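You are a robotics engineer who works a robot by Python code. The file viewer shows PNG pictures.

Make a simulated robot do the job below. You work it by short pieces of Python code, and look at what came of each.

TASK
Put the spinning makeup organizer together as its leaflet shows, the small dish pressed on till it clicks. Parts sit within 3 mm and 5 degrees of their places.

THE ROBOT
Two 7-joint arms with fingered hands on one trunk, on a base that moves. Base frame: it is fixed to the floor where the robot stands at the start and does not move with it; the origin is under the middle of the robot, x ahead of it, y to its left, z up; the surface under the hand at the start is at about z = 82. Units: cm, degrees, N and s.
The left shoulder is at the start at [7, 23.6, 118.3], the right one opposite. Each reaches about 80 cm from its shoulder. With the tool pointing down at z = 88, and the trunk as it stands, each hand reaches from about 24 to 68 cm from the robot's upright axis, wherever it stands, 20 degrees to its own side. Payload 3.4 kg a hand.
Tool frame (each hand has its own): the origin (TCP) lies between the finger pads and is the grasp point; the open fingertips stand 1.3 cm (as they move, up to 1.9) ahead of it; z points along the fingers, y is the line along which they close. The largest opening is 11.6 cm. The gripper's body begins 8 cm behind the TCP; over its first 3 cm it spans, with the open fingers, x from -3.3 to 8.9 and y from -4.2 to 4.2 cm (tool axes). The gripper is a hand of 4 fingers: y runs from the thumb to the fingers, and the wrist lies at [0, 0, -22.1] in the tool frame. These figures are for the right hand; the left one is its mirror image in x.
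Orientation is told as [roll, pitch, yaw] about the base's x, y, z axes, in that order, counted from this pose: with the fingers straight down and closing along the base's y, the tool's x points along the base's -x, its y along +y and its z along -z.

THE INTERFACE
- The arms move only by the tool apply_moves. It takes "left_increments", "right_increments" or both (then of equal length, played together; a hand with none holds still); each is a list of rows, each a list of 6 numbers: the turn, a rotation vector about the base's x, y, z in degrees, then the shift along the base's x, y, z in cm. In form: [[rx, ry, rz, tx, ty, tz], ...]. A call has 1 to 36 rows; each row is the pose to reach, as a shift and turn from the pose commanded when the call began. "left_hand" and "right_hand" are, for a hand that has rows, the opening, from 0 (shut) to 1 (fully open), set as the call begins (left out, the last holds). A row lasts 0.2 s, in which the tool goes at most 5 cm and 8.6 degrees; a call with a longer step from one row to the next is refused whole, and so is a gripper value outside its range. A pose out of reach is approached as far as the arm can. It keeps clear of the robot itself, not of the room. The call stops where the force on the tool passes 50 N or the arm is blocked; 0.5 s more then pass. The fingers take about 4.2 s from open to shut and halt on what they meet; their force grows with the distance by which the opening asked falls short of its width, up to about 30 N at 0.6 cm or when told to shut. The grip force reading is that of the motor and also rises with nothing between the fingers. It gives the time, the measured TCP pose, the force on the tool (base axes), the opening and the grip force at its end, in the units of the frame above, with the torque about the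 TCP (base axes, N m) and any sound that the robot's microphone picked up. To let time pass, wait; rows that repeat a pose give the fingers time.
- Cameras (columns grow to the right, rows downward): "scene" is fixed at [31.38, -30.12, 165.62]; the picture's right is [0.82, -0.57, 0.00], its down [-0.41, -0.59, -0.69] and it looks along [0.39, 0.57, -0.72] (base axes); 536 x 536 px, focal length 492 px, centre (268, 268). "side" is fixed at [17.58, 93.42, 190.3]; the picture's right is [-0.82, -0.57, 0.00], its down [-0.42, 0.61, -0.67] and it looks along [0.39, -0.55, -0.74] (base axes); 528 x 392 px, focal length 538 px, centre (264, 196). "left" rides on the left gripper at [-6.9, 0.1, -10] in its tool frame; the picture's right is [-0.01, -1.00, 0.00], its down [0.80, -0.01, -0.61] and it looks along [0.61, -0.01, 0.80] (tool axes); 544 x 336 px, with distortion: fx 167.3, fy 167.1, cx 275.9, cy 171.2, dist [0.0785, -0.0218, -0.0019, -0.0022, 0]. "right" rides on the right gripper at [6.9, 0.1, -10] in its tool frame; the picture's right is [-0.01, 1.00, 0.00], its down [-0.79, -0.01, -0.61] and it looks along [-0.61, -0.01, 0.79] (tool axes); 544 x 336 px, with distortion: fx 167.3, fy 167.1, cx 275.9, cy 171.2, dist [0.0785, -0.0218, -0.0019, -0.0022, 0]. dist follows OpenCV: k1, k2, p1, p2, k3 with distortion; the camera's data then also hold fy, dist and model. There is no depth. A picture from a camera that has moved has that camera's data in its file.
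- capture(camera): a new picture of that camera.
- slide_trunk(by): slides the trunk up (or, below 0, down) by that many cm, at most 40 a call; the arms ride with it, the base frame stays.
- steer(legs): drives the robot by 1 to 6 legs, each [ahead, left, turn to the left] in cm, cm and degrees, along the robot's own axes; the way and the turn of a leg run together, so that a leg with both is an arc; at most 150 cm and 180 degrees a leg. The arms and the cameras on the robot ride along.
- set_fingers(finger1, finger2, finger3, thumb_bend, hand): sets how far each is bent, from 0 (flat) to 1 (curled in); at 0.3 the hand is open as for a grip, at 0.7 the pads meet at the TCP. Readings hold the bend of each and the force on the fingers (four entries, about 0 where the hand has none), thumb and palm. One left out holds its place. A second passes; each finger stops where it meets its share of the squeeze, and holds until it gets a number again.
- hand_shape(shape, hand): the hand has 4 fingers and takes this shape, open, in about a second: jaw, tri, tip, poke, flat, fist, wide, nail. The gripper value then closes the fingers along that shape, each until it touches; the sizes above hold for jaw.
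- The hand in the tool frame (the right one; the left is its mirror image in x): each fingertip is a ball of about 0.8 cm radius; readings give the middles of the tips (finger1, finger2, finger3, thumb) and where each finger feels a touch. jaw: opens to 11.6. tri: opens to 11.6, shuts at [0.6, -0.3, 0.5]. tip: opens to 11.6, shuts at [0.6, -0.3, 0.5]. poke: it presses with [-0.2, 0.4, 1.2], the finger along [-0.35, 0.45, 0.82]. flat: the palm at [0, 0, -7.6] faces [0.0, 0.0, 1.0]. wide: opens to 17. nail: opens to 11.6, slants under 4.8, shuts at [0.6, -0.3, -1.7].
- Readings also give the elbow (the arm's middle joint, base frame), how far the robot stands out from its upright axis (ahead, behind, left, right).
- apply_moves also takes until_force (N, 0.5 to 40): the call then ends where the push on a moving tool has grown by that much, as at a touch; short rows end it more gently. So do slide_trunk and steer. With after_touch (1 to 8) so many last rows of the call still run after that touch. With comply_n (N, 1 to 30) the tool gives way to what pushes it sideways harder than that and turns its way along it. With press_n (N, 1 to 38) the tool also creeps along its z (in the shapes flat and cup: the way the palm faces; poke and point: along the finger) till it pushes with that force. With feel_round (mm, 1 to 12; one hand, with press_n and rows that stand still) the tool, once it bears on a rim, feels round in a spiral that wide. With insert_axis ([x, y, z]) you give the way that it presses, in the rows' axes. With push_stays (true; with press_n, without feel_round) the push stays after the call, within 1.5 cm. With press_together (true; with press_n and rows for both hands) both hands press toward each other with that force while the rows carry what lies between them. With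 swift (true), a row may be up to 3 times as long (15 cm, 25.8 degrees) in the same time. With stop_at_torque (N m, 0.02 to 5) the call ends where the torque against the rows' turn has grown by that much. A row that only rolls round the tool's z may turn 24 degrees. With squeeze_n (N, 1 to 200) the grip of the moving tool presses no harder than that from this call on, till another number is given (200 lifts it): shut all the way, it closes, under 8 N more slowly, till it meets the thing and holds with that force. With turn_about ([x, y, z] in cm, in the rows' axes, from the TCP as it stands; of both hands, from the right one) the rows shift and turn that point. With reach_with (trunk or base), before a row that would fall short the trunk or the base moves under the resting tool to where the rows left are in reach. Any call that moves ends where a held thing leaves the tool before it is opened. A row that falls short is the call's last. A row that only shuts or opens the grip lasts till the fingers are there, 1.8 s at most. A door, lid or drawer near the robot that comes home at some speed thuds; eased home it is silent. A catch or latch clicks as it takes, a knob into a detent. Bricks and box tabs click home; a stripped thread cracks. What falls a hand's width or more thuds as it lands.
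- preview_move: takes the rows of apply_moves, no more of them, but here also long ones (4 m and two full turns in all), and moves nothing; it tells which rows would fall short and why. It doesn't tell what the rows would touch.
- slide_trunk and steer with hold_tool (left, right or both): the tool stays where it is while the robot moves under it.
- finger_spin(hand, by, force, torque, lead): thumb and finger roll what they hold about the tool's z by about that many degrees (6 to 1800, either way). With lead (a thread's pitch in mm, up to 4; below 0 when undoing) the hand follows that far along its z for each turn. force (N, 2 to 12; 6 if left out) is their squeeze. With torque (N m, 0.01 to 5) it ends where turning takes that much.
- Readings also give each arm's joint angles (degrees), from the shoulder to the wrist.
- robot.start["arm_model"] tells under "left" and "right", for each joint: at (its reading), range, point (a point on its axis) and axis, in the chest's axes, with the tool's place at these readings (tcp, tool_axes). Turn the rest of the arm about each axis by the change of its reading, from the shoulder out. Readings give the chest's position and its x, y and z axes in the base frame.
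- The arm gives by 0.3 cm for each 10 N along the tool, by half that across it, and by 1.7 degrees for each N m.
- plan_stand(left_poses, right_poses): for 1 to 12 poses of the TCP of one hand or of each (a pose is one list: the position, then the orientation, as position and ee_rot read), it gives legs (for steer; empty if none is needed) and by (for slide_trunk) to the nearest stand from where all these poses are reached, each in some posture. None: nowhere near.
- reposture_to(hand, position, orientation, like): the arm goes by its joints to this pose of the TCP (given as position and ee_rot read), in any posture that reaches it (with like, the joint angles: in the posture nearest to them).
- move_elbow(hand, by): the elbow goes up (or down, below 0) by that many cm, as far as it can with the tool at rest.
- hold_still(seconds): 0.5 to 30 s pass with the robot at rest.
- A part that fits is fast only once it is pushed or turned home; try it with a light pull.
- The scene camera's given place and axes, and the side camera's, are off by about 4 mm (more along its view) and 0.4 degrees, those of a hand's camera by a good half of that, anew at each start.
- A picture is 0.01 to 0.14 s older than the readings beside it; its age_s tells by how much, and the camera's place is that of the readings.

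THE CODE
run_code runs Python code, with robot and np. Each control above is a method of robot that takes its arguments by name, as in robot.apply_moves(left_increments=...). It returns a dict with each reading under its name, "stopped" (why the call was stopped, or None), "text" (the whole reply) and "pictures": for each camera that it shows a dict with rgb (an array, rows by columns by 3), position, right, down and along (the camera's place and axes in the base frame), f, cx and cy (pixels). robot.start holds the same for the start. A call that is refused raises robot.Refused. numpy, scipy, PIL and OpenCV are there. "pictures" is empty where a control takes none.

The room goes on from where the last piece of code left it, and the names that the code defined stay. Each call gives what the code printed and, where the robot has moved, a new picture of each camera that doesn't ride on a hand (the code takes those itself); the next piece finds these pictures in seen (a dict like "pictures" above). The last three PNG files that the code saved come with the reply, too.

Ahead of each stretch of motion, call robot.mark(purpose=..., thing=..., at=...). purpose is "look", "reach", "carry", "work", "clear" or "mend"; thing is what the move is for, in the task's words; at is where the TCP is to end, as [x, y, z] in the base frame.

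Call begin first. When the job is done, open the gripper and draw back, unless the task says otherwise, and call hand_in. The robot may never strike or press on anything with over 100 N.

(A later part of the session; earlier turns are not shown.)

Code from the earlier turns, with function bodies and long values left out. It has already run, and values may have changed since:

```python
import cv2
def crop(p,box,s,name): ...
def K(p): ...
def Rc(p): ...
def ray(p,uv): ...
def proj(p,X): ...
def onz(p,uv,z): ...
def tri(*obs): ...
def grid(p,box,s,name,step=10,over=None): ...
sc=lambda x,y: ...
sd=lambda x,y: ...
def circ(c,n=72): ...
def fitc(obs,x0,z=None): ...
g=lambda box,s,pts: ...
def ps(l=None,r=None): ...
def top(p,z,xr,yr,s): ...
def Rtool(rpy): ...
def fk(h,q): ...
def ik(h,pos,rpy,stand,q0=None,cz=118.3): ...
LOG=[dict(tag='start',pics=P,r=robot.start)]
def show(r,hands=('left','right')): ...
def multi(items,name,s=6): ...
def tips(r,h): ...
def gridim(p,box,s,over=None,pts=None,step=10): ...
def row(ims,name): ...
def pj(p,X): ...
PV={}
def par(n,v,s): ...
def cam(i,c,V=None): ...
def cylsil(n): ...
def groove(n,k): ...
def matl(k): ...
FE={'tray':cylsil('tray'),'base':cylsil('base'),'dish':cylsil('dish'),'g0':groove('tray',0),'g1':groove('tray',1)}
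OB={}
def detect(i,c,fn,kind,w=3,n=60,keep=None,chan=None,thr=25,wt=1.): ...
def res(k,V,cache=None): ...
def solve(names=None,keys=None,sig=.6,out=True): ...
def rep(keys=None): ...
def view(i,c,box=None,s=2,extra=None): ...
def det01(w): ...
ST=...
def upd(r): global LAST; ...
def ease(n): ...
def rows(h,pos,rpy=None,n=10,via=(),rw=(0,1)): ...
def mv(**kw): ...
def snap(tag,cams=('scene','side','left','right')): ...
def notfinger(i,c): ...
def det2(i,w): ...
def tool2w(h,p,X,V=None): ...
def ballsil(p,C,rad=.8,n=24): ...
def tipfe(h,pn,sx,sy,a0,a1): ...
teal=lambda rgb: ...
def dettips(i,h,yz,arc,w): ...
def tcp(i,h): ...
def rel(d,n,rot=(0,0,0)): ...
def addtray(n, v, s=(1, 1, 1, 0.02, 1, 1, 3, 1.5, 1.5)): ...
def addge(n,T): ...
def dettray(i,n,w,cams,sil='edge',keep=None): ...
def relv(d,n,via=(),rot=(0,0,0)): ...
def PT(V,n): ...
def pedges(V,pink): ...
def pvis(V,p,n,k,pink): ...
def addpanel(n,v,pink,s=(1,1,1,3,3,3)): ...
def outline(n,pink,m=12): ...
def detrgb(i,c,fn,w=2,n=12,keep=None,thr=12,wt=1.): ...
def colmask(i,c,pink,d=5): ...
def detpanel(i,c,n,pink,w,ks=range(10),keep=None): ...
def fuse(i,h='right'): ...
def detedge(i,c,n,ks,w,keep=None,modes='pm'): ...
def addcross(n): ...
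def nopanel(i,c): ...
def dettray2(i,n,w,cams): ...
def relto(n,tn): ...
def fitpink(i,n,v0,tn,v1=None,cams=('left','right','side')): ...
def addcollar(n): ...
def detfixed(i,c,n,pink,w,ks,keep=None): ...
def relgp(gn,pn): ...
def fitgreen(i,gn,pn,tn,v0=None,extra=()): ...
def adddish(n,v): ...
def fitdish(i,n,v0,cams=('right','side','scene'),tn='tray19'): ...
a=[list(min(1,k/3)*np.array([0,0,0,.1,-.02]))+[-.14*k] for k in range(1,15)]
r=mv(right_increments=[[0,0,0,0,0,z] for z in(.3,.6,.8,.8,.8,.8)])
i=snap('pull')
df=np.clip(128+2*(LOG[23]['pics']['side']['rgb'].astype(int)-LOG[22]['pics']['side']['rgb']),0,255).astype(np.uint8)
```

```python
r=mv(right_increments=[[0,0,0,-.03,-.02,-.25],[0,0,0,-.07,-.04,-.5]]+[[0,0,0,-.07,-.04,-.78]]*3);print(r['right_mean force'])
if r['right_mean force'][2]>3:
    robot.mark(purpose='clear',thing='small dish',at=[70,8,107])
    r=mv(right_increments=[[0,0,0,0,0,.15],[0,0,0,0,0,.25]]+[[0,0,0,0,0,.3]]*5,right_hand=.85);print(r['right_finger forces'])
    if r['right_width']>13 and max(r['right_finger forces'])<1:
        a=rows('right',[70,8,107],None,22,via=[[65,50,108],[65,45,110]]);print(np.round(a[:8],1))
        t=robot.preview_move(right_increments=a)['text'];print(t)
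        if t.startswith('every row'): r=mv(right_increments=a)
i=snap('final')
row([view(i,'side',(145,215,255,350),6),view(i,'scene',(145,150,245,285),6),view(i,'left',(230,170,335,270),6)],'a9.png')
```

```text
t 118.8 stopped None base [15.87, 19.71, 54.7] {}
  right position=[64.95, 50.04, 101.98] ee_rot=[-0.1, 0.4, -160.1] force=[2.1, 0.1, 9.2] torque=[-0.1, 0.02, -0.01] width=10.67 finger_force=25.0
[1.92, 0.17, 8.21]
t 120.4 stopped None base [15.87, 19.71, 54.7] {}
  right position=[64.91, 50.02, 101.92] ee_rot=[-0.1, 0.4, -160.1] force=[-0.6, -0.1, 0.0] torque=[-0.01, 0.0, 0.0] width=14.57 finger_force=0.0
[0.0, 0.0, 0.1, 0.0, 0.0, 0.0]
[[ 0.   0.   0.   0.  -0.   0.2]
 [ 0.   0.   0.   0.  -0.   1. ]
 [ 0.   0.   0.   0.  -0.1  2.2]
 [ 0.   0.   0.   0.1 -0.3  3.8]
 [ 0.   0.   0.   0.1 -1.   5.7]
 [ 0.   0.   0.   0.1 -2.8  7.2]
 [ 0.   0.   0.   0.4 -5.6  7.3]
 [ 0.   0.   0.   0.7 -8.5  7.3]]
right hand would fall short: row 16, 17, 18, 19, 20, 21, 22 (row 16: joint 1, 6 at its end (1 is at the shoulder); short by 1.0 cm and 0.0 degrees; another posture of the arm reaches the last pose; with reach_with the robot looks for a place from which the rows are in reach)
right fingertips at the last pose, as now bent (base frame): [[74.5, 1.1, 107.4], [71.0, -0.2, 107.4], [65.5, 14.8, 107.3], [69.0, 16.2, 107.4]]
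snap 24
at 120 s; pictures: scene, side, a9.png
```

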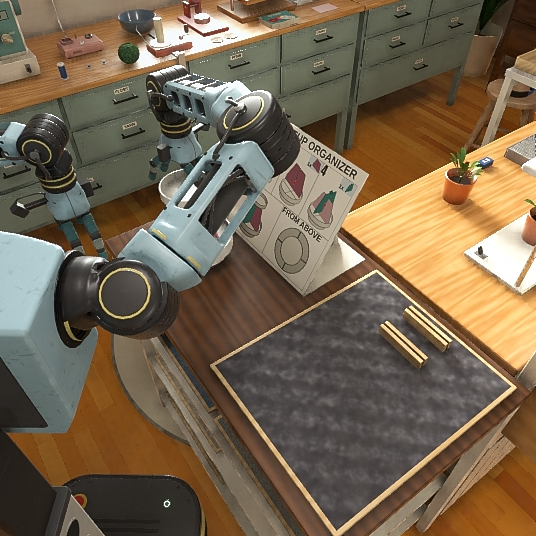

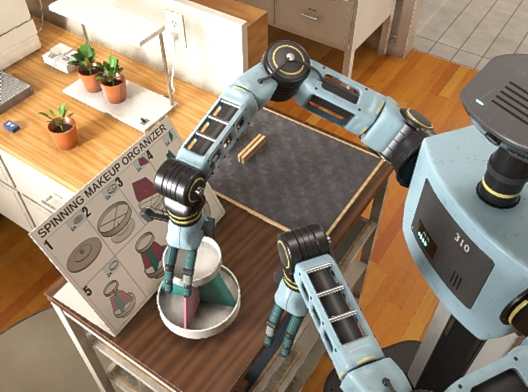

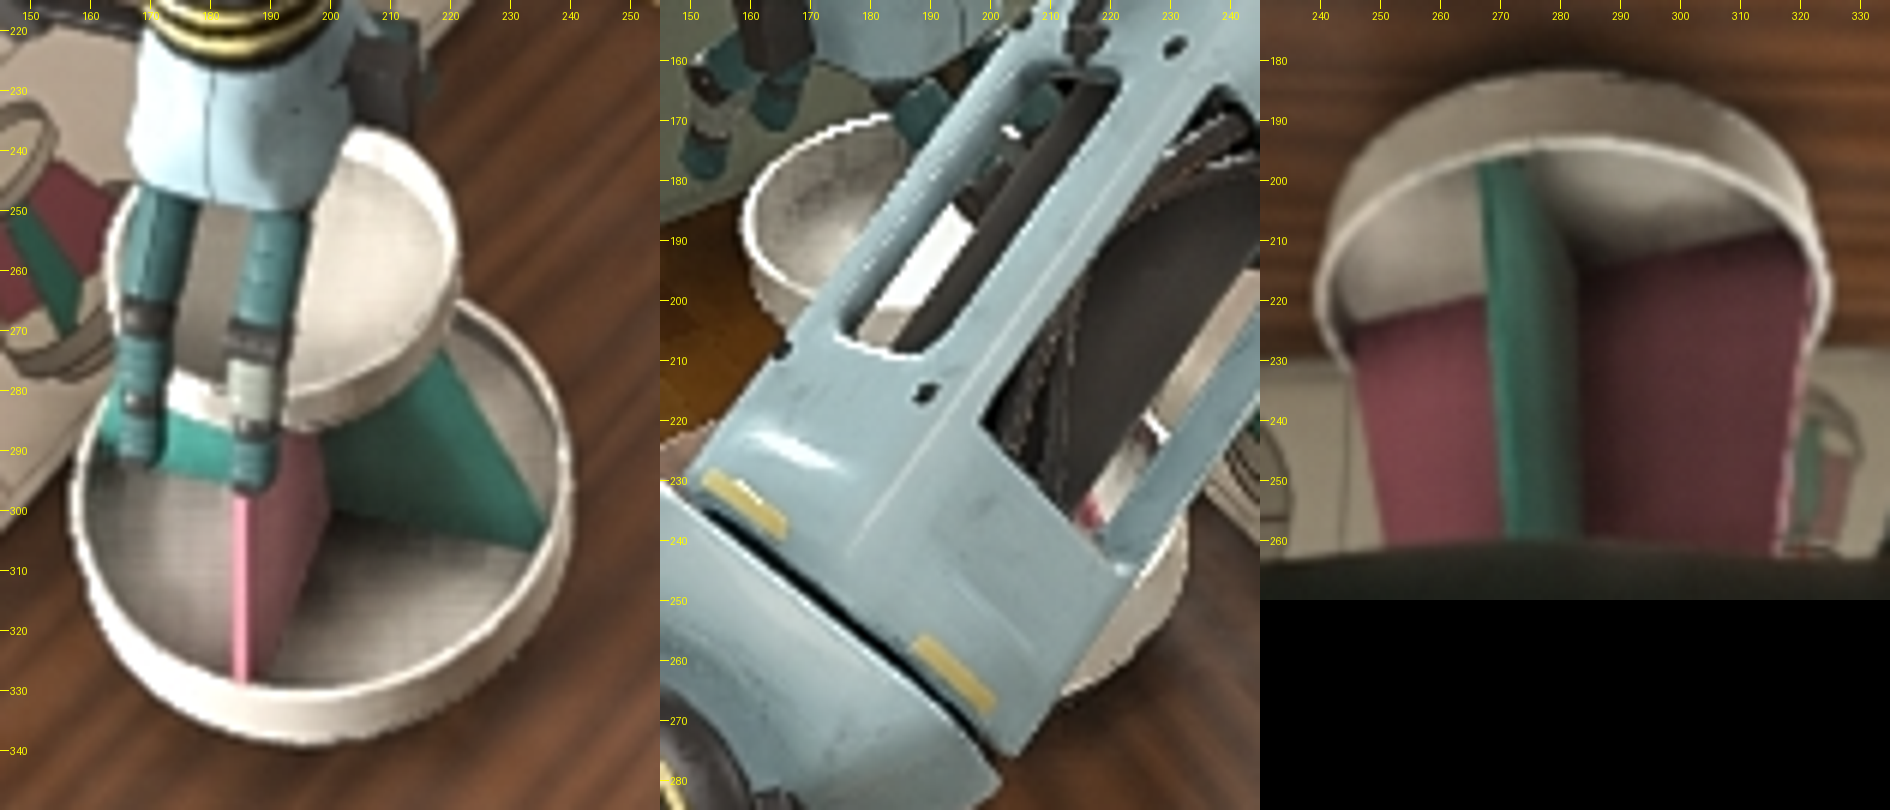

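```python
robot.mark(purpose='clear',thing='small dish',at=[72,8,99])
a=rows('right',[72,8,99],None,22,via=[[65,50,108],[65,45,109],[67,26,108]]);print(np.round(np.array(a)[:,3:]+ST['right'][0],1).tolist())
t=robot.preview_move(right_increments=a)['text'];print(t)
if t.startswith('every row'):
    r=mv(right_increments=a)
    i=snap('final')
    T=adddish('dishF',[64.97,50,102.47,0,0]);addtray('trayF',PV['tray19'].copy(),(1,1,1,.01,1,1,5,2,2))
    for w in(2,1.4):
        for c in('scene','side'):detect(i,c,'dishF','sil',w,70,thr=18)
        for c in('scene','side'):detect(i,c,'trayF','sil',w,70,thr=18,keep=nopanel(i,c))
        solve(['dishF','trayF'],[k for k in OB if k[0]==i],sig=.3,out=w<2)
    n='gzF';addpanel(n,PV['green19'].copy(),False,(.04,.04,1,.2,.2,.1))
    for k,md in((0,'far'),(5,'near')):detect(i,'side',f'{n}_{k}{md}','edge',2,14,chan=lambda a:a[...,1]-a[...,0],thr=15,keep=lambda uv,X:X[2]<96)
    solve([n],[k for k in OB if k[2].startswith(n)],sig=.5)
    df=np.clip(128+2*(LOG[i]['pics']['scene']['rgb'].astype(int)-LOG[19]['pics']['scene']['rgb']),0,255).astype(np.uint8)
    row([view(i,'side',(145,215,255,350),6),view(i,'scene',(145,150,245,285),6),gridim({'rgb':df},(145,150,245,285),6)],'a10.png')
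```

```text
[[64.9, 50.0, 102.2], [64.9, 50.0, 102.9], [64.9, 49.9, 104.2], [65.0, 49.6, 105.8], [65.0, 48.8, 107.7], [65.0, 46.5, 108.6], [65.2, 43.7, 108.7], [65.5, 40.6, 108.7], [65.8, 37.3, 108.6], [66.2, 33.9, 108.4], [66.7, 30.5, 107.8], [67.3, 27.1, 106.9], [68.0, 23.9, 105.9], [68.7, 20.8, 104.8], [69.4, 18.0, 103.6], [70.0, 15.5, 102.5], [70.6, 13.3, 101.5], [71.1, 11.4, 100.7], [71.5, 9.9, 100.0], [71.8, 8.9, 99.4], [71.9, 8.2, 99.1], [72.0, 8.0, 99.0]]
every row is in reach
right fingertips at the last pose, as now bent (base frame): [[76.5, 1.1, 99.4], [73.0, -0.2, 99.4], [67.5, 14.8, 99.3], [71.0, 16.2, 99.4]]
t 125.2 stopped None base [15.87, 19.71, 54.7] {}
  right position=[71.94, 7.97, 99.08] ee_rot=[-0.1, 0.4, -160.1] force=[0.3, -0.8, -0.3] torque=[0.01, 0.02, -0.01] width=14.58 finger_force=0.0
snap 25
dishF [65.0, 50.05, 102.49, 0.03, 0.16] +- [0.03, 0.02, 0.03, 0.36, 0.44]
trayF [64.96, 49.98, 88.56, 9.02, 0.0, 0.0, 20.06, 0.15, 0.06] +- [0.03, 0.03, 0.05, 0.01, 1.0, 1.0, 5.0, 0.47, 0.59]
gzF [64.99, 50.0, 98.36, 200.04, -0.57, 0.03] +- [0.04, 0.03, 0.14, 0.2, 0.2, 0.1]
at 125 s; pictures: scene, side, a10.png
```

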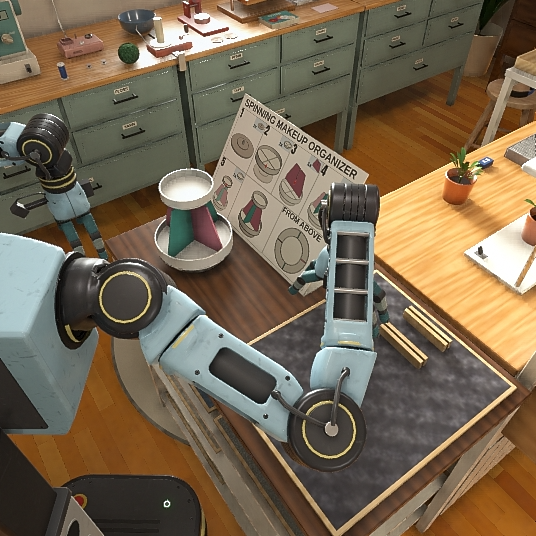

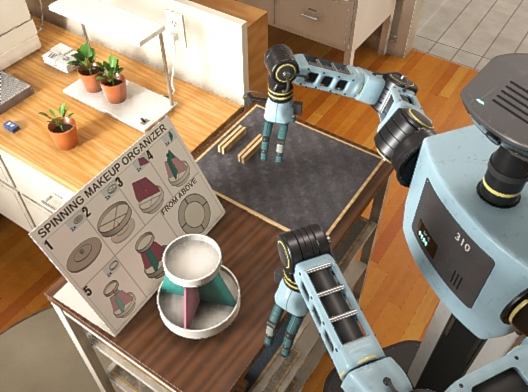

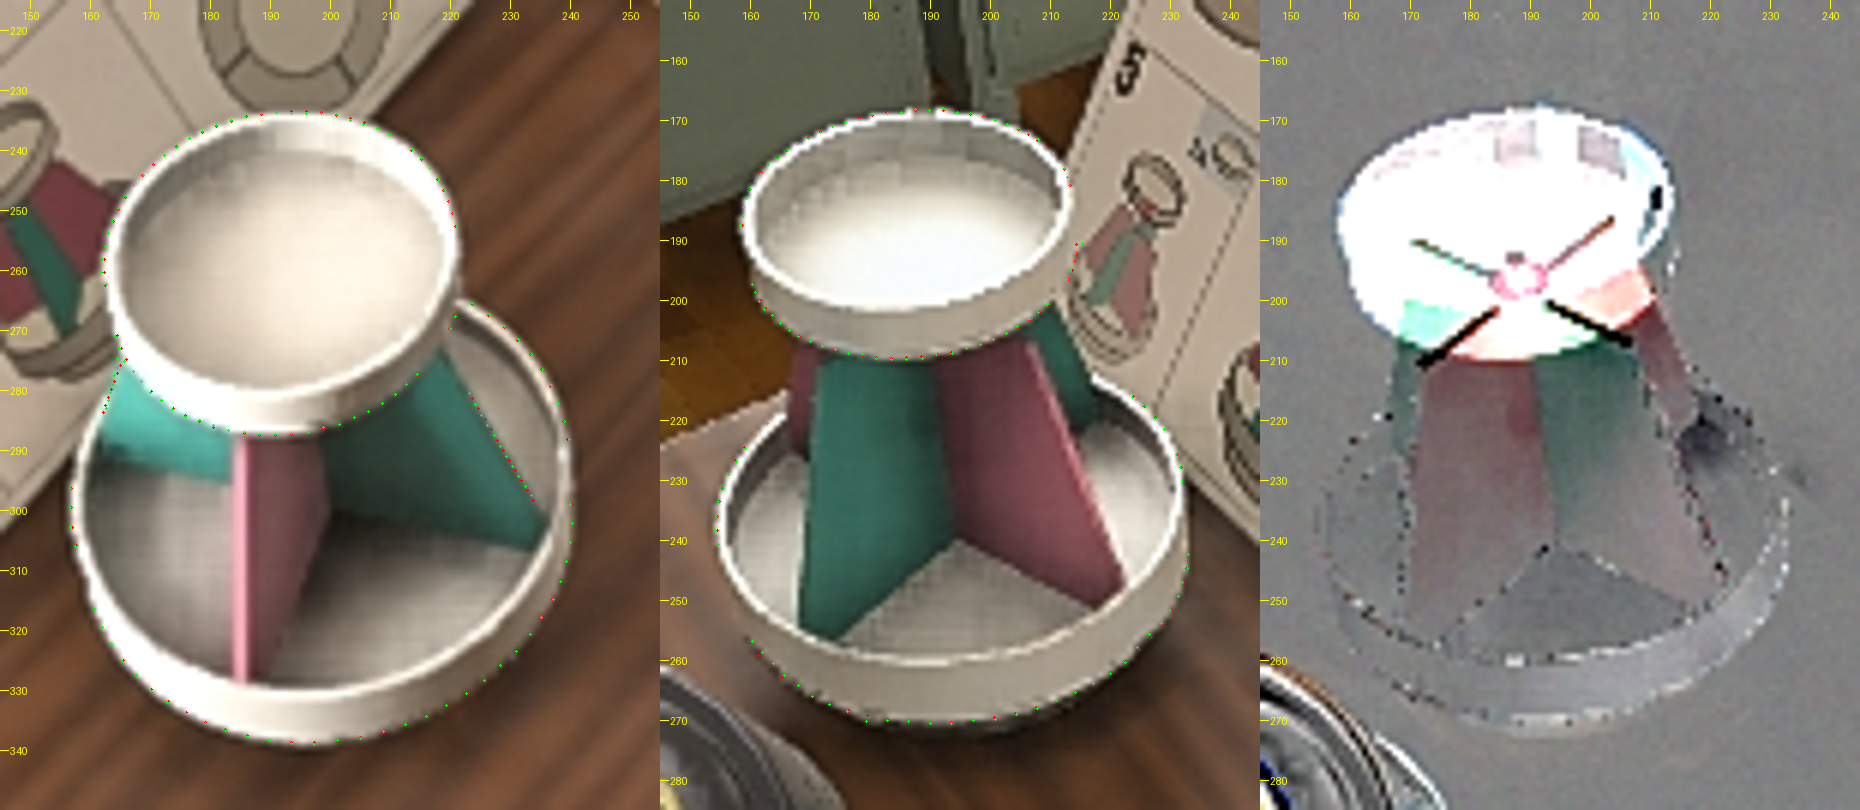

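Request:
hand_in()

```text
Handed in.
```

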